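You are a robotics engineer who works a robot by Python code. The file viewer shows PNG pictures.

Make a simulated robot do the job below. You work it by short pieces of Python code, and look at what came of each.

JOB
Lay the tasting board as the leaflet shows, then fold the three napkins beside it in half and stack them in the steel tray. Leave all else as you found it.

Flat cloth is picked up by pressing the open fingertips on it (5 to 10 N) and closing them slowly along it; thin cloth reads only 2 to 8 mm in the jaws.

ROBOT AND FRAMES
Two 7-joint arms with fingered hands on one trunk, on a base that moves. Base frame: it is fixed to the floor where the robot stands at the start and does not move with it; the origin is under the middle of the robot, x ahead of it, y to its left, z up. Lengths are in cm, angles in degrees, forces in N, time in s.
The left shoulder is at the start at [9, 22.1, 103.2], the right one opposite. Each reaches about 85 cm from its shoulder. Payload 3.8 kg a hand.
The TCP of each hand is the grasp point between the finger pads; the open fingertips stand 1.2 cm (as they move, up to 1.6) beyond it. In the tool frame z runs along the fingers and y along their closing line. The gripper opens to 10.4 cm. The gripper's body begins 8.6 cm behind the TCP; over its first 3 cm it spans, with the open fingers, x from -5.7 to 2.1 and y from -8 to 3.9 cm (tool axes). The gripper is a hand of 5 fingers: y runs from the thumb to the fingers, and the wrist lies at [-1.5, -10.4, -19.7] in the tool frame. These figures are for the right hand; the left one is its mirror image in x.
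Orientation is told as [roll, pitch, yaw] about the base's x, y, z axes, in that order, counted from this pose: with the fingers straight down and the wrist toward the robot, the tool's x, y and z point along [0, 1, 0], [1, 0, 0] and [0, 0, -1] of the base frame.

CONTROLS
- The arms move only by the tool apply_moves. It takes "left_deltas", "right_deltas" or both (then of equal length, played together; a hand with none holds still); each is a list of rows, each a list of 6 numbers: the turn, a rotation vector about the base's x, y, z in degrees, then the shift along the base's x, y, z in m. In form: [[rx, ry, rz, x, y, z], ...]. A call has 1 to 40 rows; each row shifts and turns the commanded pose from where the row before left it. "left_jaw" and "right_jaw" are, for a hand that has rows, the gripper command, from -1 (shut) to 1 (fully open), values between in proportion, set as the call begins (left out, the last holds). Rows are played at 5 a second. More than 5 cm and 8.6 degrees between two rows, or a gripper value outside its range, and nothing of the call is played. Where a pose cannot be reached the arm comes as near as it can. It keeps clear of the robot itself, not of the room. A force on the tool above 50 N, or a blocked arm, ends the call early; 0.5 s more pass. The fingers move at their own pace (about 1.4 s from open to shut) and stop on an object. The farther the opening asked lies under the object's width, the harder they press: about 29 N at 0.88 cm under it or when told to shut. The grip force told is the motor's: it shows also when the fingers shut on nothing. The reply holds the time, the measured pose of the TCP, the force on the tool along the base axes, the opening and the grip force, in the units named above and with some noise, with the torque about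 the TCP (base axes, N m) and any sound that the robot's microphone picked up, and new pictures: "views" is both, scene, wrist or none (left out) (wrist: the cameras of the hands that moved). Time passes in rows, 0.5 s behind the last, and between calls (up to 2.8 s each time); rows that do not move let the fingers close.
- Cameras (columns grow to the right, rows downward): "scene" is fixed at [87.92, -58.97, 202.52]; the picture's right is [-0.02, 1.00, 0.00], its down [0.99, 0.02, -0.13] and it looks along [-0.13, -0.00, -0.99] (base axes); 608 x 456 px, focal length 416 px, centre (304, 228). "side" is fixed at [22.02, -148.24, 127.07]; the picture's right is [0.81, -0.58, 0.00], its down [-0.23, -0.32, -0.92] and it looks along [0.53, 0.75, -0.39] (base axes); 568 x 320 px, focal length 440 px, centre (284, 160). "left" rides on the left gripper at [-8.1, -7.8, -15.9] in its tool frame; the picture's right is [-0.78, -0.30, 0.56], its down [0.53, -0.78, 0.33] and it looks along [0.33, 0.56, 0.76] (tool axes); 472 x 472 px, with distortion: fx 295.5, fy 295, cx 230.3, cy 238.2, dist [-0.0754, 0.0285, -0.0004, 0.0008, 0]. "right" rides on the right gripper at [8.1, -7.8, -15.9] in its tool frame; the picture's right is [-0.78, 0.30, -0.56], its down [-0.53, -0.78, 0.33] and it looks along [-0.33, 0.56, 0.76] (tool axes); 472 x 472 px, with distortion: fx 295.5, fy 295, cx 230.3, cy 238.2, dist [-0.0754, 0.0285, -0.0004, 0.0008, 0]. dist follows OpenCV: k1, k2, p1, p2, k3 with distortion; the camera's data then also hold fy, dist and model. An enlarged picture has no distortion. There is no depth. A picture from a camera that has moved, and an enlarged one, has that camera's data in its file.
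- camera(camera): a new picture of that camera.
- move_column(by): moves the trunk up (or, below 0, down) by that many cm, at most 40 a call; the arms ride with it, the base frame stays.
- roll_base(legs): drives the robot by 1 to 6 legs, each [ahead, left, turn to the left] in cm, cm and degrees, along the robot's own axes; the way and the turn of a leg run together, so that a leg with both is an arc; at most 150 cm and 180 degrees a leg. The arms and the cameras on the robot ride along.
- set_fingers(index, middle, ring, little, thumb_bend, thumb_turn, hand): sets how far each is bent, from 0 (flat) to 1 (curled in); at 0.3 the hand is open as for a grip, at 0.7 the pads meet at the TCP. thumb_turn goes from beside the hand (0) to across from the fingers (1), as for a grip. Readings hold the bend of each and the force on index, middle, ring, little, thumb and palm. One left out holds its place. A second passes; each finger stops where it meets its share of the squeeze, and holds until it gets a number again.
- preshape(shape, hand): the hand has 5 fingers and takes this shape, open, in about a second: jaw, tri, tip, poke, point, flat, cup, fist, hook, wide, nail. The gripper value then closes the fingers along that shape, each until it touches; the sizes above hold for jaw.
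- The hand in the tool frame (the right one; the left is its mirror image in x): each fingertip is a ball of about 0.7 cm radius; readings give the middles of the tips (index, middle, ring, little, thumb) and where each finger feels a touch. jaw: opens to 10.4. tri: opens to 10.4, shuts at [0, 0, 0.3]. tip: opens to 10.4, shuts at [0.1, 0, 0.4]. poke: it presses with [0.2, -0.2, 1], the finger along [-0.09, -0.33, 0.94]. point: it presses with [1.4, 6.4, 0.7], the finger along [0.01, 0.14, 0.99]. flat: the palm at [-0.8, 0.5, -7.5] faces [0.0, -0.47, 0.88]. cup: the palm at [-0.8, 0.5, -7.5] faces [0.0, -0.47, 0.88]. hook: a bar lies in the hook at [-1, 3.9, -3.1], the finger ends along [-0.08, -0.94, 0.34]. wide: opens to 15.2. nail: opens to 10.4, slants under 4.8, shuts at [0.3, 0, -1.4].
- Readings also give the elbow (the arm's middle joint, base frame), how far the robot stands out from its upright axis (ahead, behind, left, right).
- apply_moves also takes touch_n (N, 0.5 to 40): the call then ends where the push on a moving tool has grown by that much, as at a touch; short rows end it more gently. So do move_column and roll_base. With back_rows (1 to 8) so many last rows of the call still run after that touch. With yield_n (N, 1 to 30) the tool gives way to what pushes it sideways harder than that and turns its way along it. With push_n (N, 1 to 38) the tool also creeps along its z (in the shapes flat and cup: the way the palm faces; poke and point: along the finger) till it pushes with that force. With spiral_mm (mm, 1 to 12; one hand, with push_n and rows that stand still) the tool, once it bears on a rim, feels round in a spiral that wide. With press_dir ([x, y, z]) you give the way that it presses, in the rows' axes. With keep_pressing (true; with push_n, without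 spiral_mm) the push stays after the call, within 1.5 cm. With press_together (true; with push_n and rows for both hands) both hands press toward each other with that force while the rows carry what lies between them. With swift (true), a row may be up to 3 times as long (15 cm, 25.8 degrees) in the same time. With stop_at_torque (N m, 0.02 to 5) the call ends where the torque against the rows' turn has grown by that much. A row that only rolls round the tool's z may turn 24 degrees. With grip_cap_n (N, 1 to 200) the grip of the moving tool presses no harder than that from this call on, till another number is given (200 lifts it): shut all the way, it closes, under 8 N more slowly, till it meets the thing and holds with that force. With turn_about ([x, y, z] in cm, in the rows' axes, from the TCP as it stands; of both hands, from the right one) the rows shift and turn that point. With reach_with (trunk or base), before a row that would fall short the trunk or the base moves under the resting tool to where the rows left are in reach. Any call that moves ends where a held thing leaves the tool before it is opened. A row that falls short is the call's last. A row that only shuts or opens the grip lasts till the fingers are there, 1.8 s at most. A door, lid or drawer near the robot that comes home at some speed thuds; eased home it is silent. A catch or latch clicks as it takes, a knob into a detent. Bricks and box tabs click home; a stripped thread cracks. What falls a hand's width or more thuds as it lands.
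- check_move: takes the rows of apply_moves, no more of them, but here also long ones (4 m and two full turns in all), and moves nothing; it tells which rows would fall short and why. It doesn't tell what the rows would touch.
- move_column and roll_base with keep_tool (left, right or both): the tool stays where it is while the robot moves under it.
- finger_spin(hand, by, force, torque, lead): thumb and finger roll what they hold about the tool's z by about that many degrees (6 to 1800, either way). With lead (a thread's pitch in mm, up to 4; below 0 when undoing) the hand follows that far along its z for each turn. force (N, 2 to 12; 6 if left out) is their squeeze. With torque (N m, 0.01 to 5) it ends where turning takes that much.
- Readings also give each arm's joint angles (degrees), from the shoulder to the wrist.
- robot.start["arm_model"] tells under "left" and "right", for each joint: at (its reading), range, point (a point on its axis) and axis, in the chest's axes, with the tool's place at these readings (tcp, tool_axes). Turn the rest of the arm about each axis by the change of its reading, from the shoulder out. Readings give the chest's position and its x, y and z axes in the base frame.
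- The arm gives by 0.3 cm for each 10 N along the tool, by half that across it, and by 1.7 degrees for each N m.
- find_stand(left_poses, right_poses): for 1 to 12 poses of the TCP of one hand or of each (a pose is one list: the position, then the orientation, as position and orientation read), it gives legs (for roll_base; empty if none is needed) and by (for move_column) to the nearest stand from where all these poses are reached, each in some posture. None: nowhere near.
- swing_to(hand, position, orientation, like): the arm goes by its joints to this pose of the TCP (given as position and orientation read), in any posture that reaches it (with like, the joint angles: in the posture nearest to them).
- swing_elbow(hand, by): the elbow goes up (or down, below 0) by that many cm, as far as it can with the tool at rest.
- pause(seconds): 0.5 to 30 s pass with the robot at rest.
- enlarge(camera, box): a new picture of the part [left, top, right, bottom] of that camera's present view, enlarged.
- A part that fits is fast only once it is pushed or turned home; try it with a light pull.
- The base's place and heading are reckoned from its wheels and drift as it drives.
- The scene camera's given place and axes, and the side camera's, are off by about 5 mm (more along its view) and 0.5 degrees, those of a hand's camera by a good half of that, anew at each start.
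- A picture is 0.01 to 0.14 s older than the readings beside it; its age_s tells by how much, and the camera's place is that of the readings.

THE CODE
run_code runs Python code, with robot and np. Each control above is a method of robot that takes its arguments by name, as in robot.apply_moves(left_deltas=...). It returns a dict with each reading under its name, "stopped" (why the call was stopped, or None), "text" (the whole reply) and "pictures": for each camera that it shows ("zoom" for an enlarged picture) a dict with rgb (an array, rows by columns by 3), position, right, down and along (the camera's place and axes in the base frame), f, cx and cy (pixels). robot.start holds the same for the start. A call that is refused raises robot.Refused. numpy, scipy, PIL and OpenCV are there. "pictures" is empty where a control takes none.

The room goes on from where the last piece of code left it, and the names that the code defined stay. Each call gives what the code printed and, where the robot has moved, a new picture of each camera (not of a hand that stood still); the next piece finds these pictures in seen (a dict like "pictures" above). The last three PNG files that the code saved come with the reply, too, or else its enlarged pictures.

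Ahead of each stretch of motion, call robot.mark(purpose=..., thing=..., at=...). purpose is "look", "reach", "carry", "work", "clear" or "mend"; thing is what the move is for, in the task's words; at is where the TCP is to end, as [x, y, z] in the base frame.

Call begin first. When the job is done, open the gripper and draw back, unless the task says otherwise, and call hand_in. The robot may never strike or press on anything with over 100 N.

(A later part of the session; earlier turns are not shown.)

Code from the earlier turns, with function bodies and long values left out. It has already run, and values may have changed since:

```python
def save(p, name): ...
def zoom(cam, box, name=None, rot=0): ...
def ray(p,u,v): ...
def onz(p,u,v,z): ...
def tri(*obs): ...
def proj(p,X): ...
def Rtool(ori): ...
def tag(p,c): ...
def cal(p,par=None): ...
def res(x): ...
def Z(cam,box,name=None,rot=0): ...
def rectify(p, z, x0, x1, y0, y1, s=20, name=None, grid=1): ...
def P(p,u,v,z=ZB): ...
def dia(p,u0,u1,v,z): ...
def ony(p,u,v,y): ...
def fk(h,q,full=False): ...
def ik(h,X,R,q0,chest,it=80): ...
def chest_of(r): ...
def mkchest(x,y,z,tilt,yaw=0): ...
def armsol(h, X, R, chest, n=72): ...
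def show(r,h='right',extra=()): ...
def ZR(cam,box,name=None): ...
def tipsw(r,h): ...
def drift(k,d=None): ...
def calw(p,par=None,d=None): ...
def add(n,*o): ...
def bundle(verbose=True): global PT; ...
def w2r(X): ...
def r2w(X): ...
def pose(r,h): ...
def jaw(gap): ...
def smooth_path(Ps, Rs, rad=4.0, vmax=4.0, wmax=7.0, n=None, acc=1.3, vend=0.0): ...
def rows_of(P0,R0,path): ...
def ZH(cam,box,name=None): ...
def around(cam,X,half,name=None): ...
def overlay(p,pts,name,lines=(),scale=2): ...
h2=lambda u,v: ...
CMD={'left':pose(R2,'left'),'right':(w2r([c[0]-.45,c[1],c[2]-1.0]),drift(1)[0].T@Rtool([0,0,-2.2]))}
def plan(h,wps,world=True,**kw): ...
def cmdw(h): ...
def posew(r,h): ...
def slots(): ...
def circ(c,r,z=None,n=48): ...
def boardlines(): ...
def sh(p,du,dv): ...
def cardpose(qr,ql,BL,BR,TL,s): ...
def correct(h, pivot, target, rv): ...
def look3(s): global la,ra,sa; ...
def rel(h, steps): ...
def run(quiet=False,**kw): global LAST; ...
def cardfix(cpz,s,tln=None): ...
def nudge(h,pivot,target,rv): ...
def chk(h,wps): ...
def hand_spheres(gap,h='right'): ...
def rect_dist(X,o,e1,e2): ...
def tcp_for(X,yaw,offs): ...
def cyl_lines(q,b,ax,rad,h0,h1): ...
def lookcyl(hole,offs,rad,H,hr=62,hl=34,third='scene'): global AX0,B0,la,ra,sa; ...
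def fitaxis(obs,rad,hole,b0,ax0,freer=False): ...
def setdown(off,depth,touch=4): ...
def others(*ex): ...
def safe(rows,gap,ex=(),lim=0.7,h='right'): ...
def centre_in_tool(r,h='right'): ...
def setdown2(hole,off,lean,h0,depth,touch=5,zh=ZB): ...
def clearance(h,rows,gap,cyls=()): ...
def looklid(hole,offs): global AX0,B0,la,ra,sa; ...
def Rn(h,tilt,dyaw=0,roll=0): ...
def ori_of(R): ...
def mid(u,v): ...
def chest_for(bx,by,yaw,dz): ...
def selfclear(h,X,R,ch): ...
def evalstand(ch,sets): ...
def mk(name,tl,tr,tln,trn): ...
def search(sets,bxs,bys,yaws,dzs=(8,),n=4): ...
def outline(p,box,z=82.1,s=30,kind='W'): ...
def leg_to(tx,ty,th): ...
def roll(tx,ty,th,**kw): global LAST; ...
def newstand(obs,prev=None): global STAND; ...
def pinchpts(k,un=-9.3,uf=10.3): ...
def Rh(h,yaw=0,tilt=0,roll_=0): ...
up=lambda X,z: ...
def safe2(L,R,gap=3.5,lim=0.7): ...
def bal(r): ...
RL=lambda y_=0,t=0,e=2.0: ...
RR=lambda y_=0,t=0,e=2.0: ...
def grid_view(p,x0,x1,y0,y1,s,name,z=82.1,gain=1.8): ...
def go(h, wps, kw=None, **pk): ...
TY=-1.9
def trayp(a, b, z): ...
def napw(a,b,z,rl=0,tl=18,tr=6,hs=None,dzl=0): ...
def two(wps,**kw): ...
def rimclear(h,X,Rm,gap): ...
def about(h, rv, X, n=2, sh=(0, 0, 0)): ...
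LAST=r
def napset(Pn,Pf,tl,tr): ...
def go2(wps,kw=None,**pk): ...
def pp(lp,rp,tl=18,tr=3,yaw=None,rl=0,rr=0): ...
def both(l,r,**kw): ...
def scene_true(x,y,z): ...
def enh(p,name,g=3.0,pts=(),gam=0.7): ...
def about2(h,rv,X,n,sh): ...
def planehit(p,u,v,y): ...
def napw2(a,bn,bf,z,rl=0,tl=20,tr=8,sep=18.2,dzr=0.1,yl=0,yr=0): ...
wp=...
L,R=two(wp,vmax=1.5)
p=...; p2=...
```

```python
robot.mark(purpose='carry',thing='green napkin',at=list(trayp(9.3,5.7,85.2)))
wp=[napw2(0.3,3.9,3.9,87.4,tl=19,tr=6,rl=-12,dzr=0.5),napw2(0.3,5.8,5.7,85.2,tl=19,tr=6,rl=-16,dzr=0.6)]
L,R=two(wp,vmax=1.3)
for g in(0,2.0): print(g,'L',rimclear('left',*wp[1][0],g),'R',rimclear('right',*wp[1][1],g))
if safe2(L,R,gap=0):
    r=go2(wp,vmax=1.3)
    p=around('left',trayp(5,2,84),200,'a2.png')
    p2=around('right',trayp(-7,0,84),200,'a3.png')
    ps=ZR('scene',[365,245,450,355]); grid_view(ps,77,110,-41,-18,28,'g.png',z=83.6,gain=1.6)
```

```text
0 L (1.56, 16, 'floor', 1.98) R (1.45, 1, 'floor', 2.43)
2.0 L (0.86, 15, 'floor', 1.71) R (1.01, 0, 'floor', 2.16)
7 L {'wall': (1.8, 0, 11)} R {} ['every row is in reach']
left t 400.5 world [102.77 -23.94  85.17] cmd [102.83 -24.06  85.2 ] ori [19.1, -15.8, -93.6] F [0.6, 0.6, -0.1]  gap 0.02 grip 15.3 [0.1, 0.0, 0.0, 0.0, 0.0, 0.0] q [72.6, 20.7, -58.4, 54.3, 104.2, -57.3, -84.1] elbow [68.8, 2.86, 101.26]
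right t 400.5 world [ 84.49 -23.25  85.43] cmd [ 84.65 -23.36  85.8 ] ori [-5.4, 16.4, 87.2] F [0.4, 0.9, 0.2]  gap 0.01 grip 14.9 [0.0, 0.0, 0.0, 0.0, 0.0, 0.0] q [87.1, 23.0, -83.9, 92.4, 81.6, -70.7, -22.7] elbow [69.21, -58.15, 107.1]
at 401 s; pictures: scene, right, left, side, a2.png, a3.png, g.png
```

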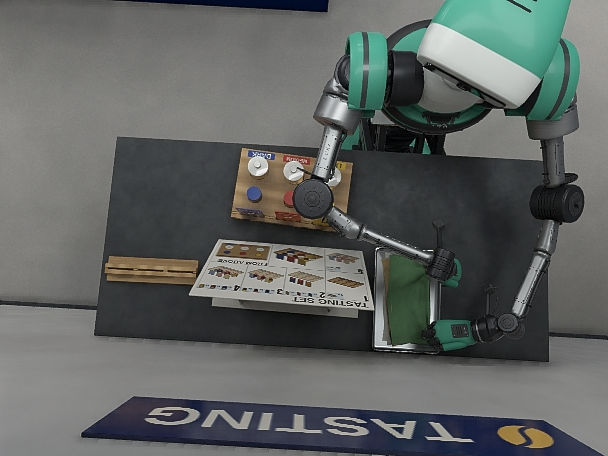

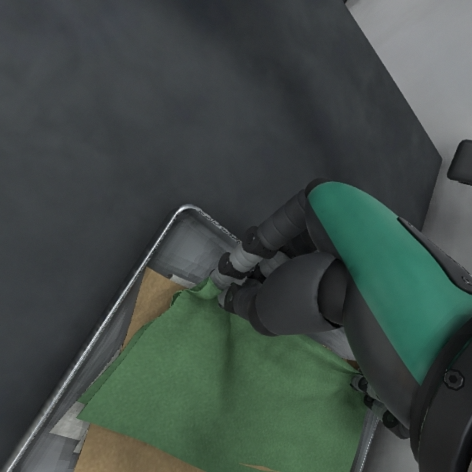

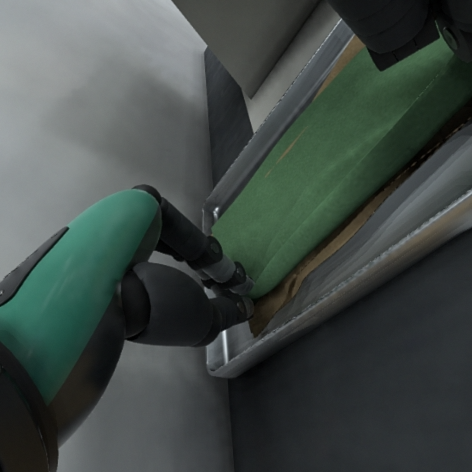

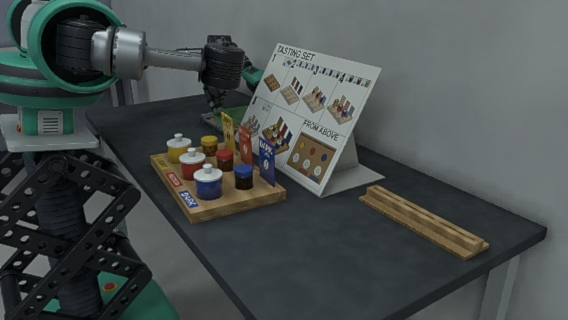

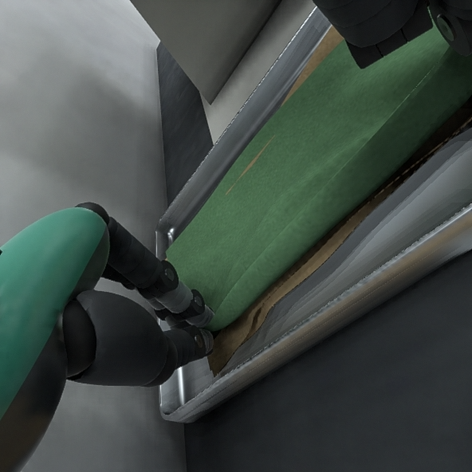

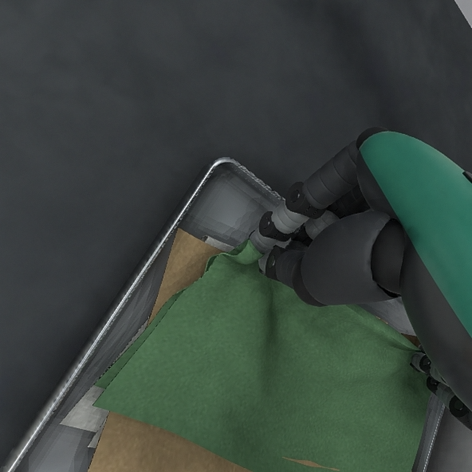

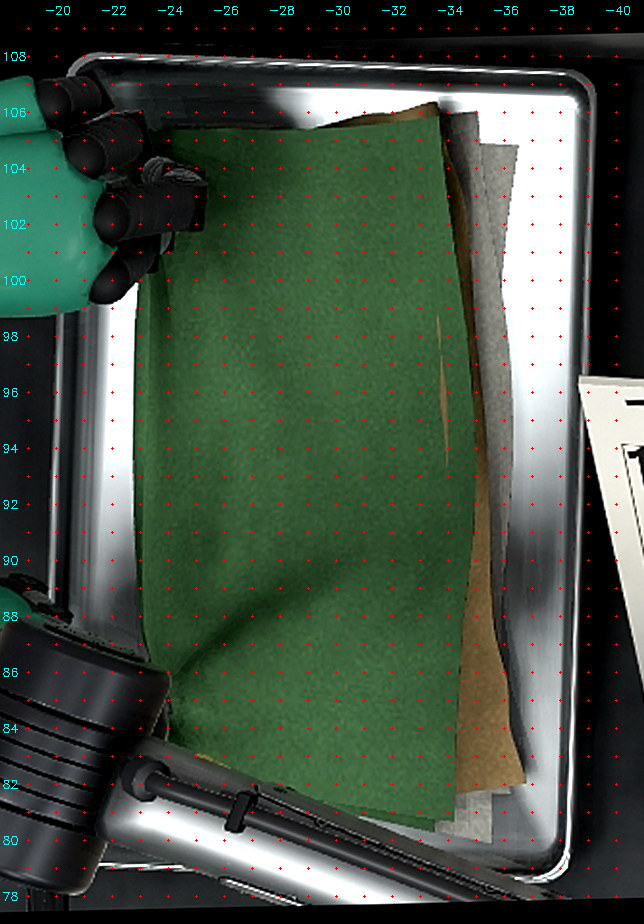

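```python
robot.mark(purpose='clear',thing='green napkin',at=list(trayp(7,13,92)))
r=run(left_deltas=rel('left',[[0,0,0.05]]*3),right_deltas=rel('right',[[0,0,0.05]]*3),left_jaw=jaw(2.0),right_jaw=jaw(2.0))
wp=[napw2(0.2,7.0,6.9,86.3,tl=19,tr=6,rl=-16,dzr=0.5),napw2(0,8.8,8.8,88.3,tl=19,tr=6,rl=-12,dzr=0.4),napw2(-2,13,13,92,tl=18,tr=6,rl=-5,dzr=0.2)]
L,R=two(wp,vmax=2.0)
if safe2(L,R,gap=2.0):
    r=go2(wp,vmax=2.0)
p=around('left',trayp(2,2,84),150); enh(p,'a2.png',g=1.8)
p2=around('side',trayp(-8,0,84),30); enh(p2,'a3.png',g=2.2)
ps=ZR('scene',[365,245,450,355]); grid_view(ps,77,110,-41,-18,28,'g.png',z=83.6,gain=1.6)
```

```text
left t 403.0 world [102.84 -24.09  85.27] cmd [102.83 -24.06  85.35] ori [19.1, -15.7, -93.6] F [-0.1, -1.0, 0.9]  gap 2.16 grip 0.0 [0.1, 0.1, 0.1, 0.0, 0.0, 0.0] q [73.8, 21.1, -60.4, 54.3, 106.1, -56.6, -84.1] elbow [68.68, 2.67, 101.97]
right t 403.0 world [ 84.45 -23.29  85.51] cmd [ 84.65 -23.36  85.95] ori [-5.5, 16.3, 87.2] F [0.8, -0.3, -0.4]  gap 2.01 grip 0.0 [0.1, 0.0, 0.1, 0.0, 0.0, 0.0] q [88.2, 23.1, -84.9, 92.5, 82.5, -70.0, -22.5] elbow [69.13, -58.51, 107.58]
7 L {'wall': (1.9, 0, 11)} R {} ['every row is in reach']
left t 404.7 world [100.7  -16.6   91.92] cmd [100.78 -16.69  92.  ] ori [18.1, -4.6, -93.0] F [0.4, 0.3, 0.7]  gap 2.13 grip 0.0 [0.0, 0.0, 0.0, 0.0, 0.0, 0.0] q [80.7, 33.2, -62.3, 69.0, 99.6, -66.0, -71.0] elbow [68.1, 8.65, 105.83]
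right t 404.7 world [ 82.31 -15.96  91.82] cmd [ 82.59 -16.09  92.2 ] ori [-5.7, 5.4, 87.5] F [0.1, -1.0, 0.3]  gap 2.01 grip 0.2 [0.1, 0.0, 0.0, 0.0, 0.0, 0.1] q [88.9, 18.6, -78.4, 94.8, 84.0, -66.9, -16.8] elbow [70.17, -56.18, 107.93]
at 405 s; pictures: scene, right, left, side, a2.png, a3.png, g.png
```

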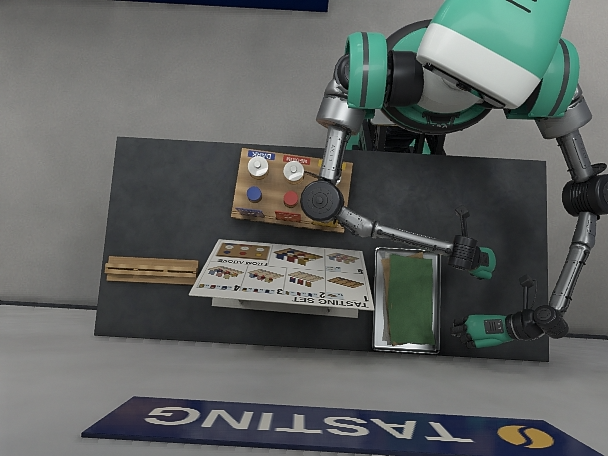

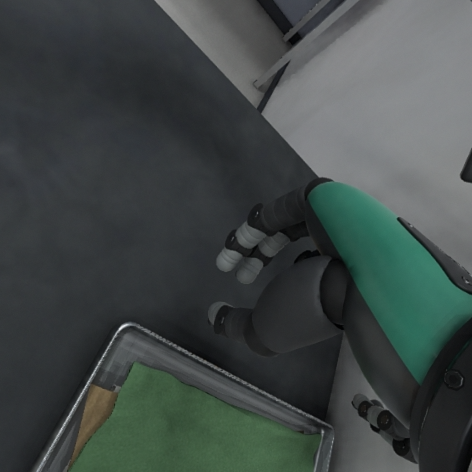

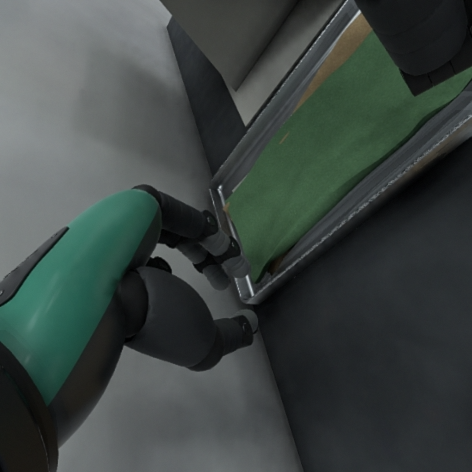

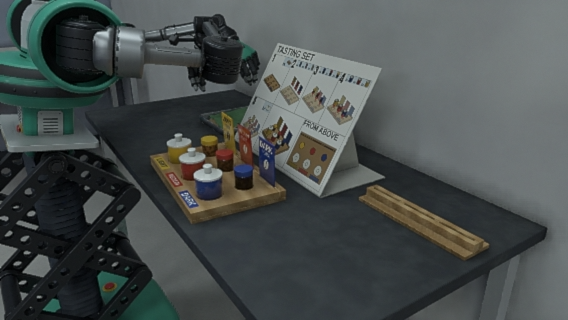

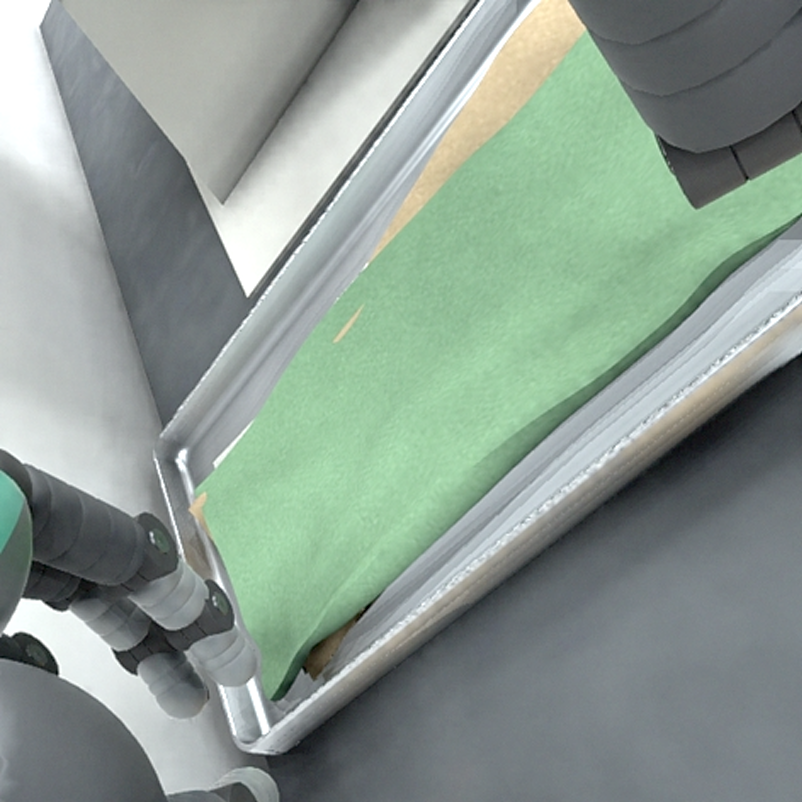

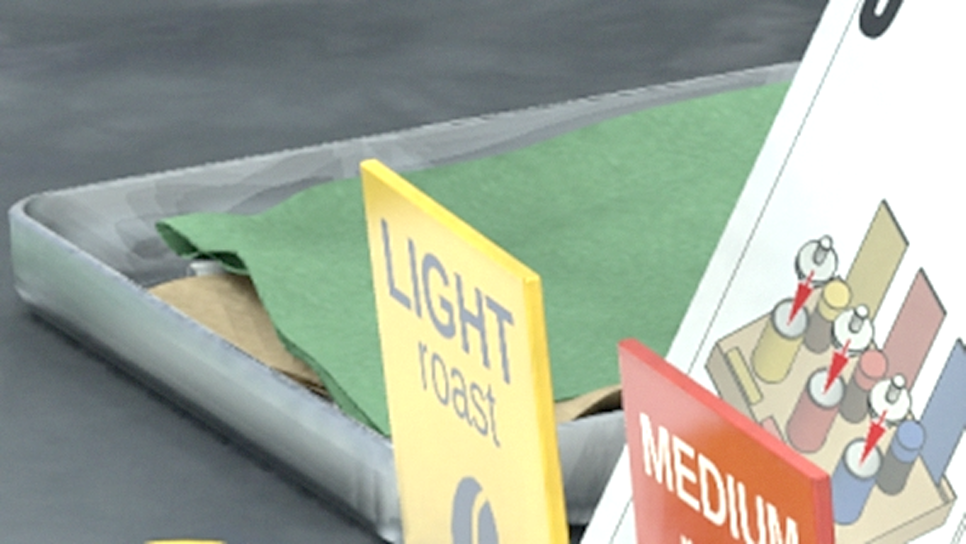

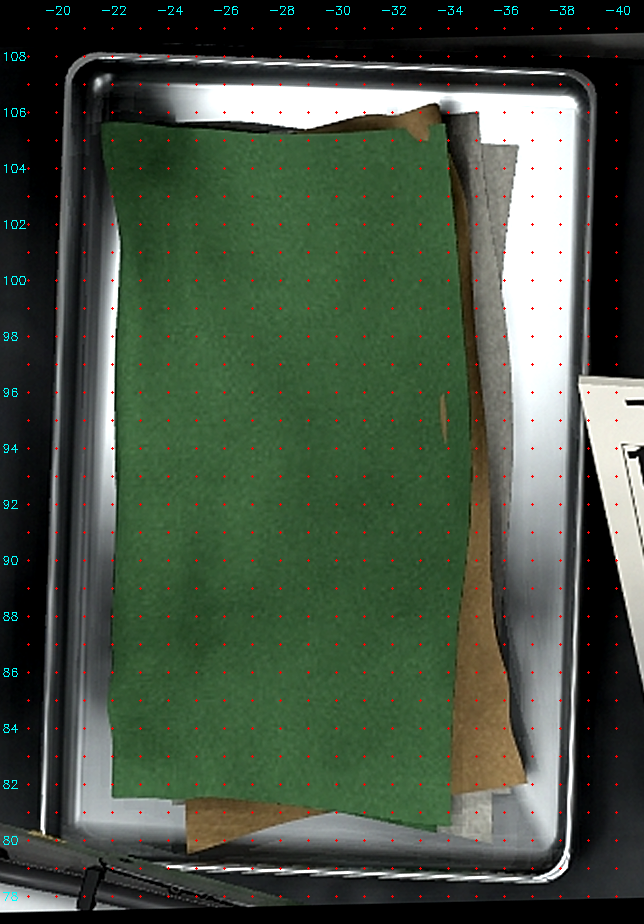

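```python
p=ZR('scene',[375,315,440,360]); enh(p,'a1.png',g=1.8)
p=around('left',[104,-30,84],55); enh(p,'a2.png',g=2.0)
p=around('right',[102,-25,84],55); enh(p,'a3.png',g=2.0)
```

```text
at 405 s; pictures: a1.png, a2.png, a3.png
```

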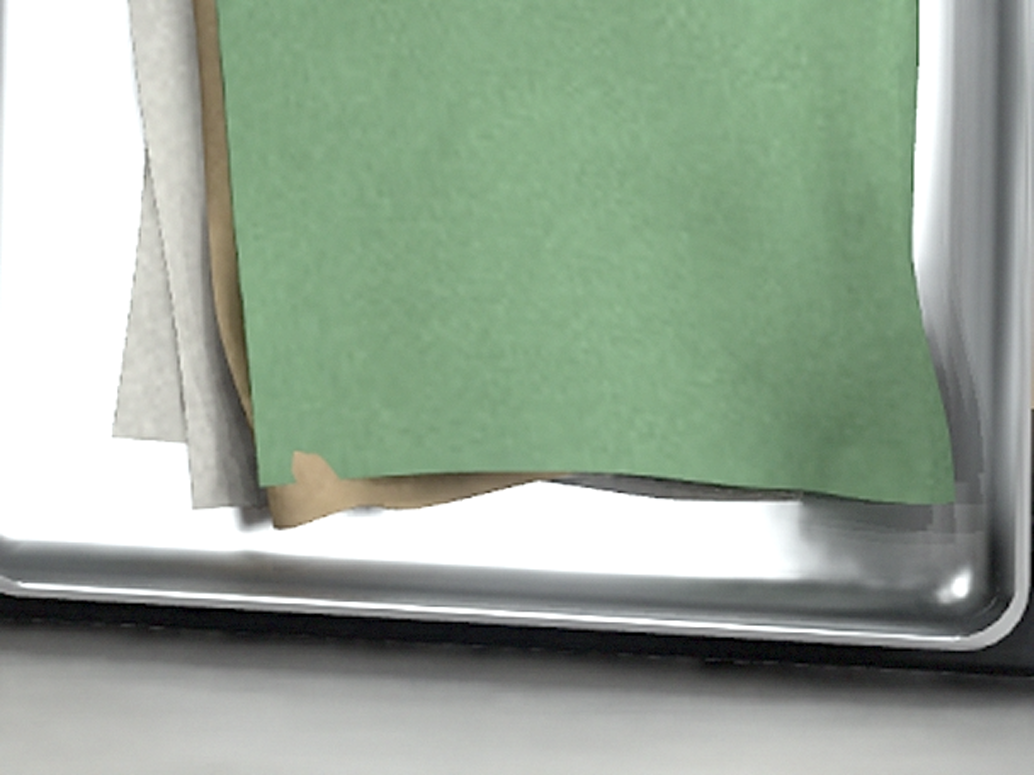

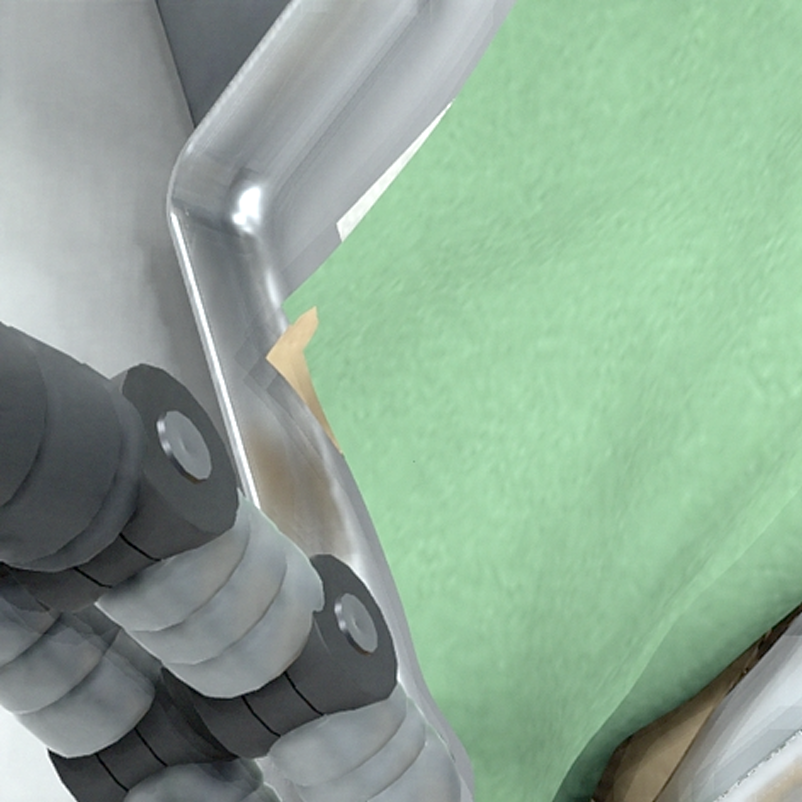

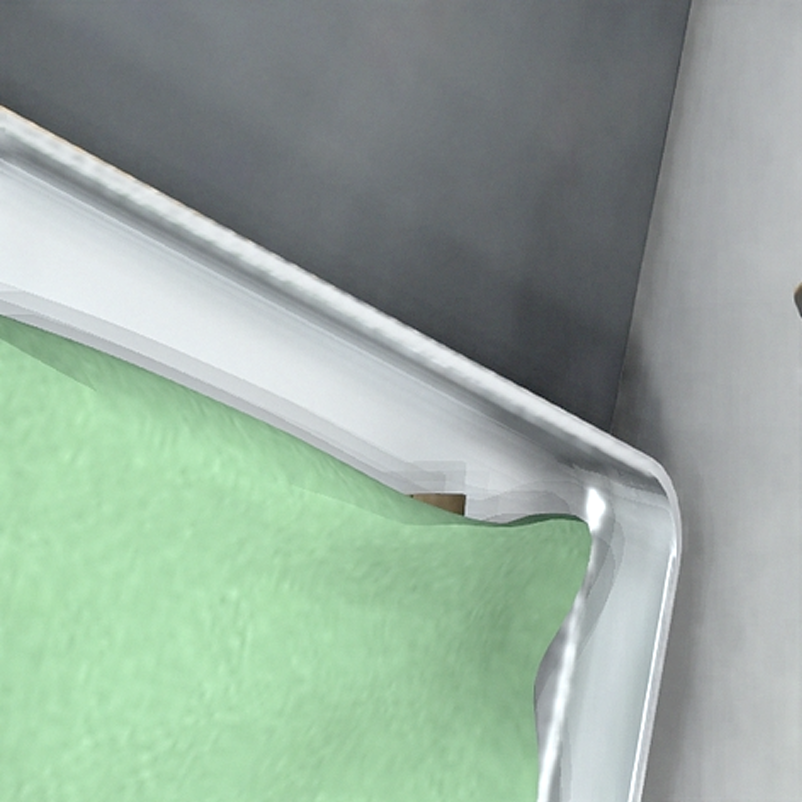

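```python
robot.mark(purpose='clear',thing='napkins in the steel tray',at=[81,-6,103])
wp=[pp([81,-6,103],[63,-12,103],tl=14,tr=8,yaw=0)]
L,R=two(wp,vmax=3.5)
if safe2(L,R,gap=10.4):
    r=run(left_deltas=L,right_deltas=R,left_jaw=1,right_jaw=1)
ps=ZR('scene',[365,245,450,355]); grid_view(ps,76,110,-42,-17,26,'g.png',z=84.25,gain=1.5)
ZR('side',[140,100,300,230],'a2.png')
ZR('scene',[180,135,450,335],'a1.png')
```

```text
10 L {} R {} ['every row is in reach']
left t 407.2 world [ 81.12  -6.19 102.86] cmd [ 81.  -6. 103.] ori [14.0, 0.2, -91.3] F [-0.4, -0.3, -0.3]  gap 9.8 grip 0.1 [0.0, 0.0, 0.0, 0.0, 0.0, 0.0] q [81.7, 72.3, -53.4, 115.8, 112.6, -75.7, -51.3] elbow [54.53, 22.23, 111.29]
right t 407.2 world [ 62.83 -11.77 102.58] cmd [ 63. -12. 103.] ori [-7.9, 0.4, 89.3] F [-0.3, -0.5, 0.6]  gap 9.69 grip 0.1 [0.0, 0.1, 0.0, 0.1, 0.0, 0.1] q [99.5, 13.2, -72.2, 124.1, 80.6, -72.7, 19.5] elbow [70.68, -53.91, 113.78]
at 408 s; pictures: scene, right, left, side, g.png, a2.png, a1.png
```

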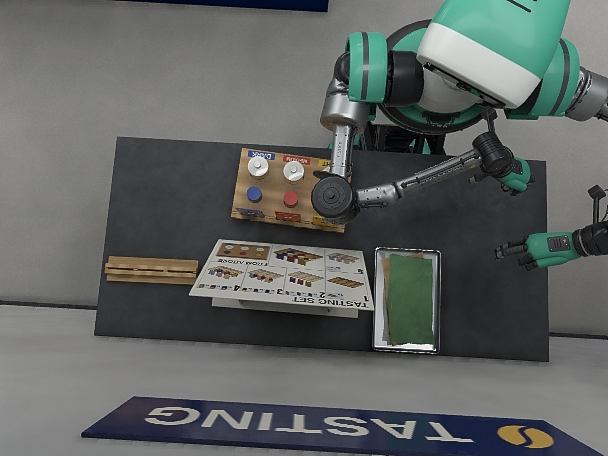

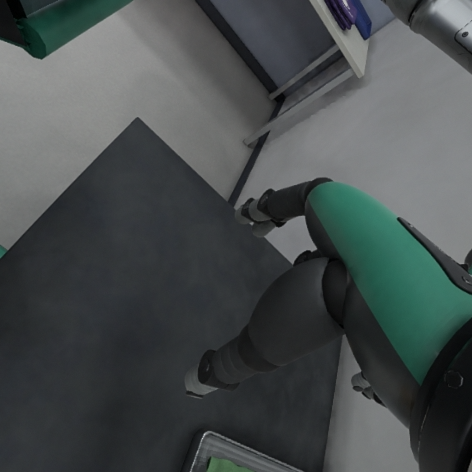

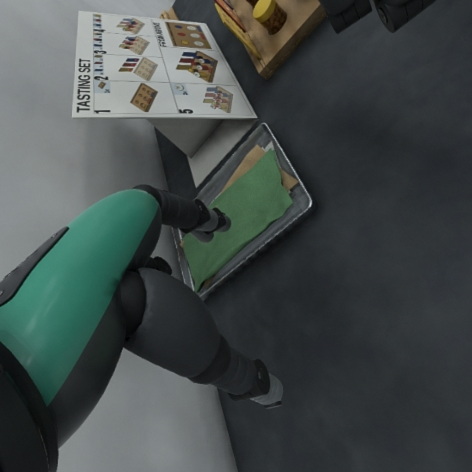

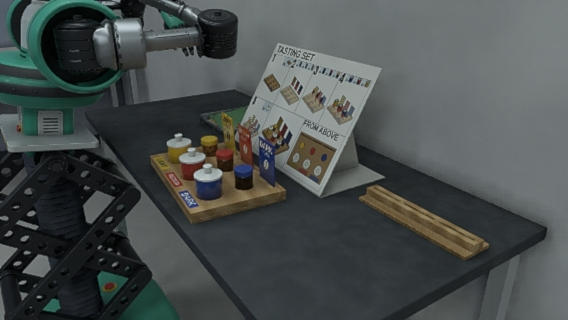

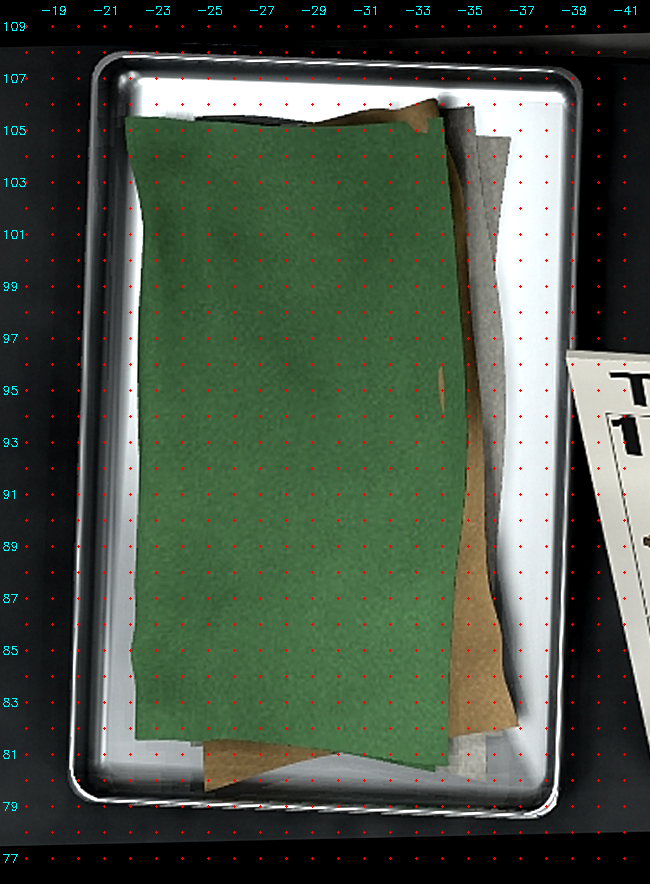

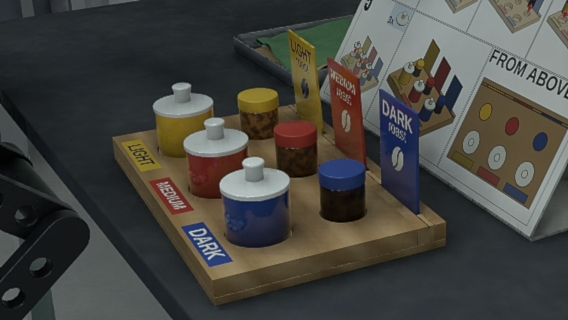

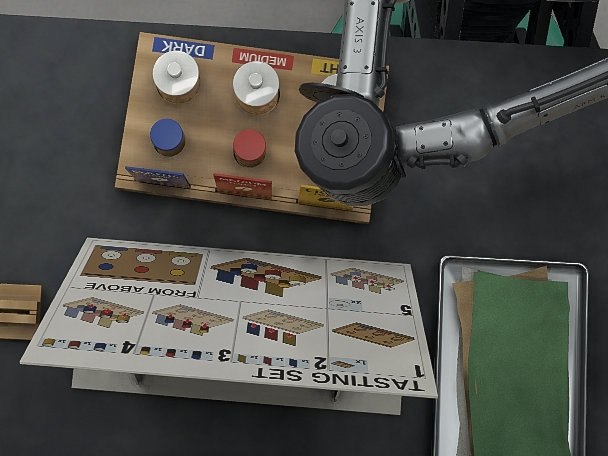

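Request:
hand_in()

```text
Handed in.
```

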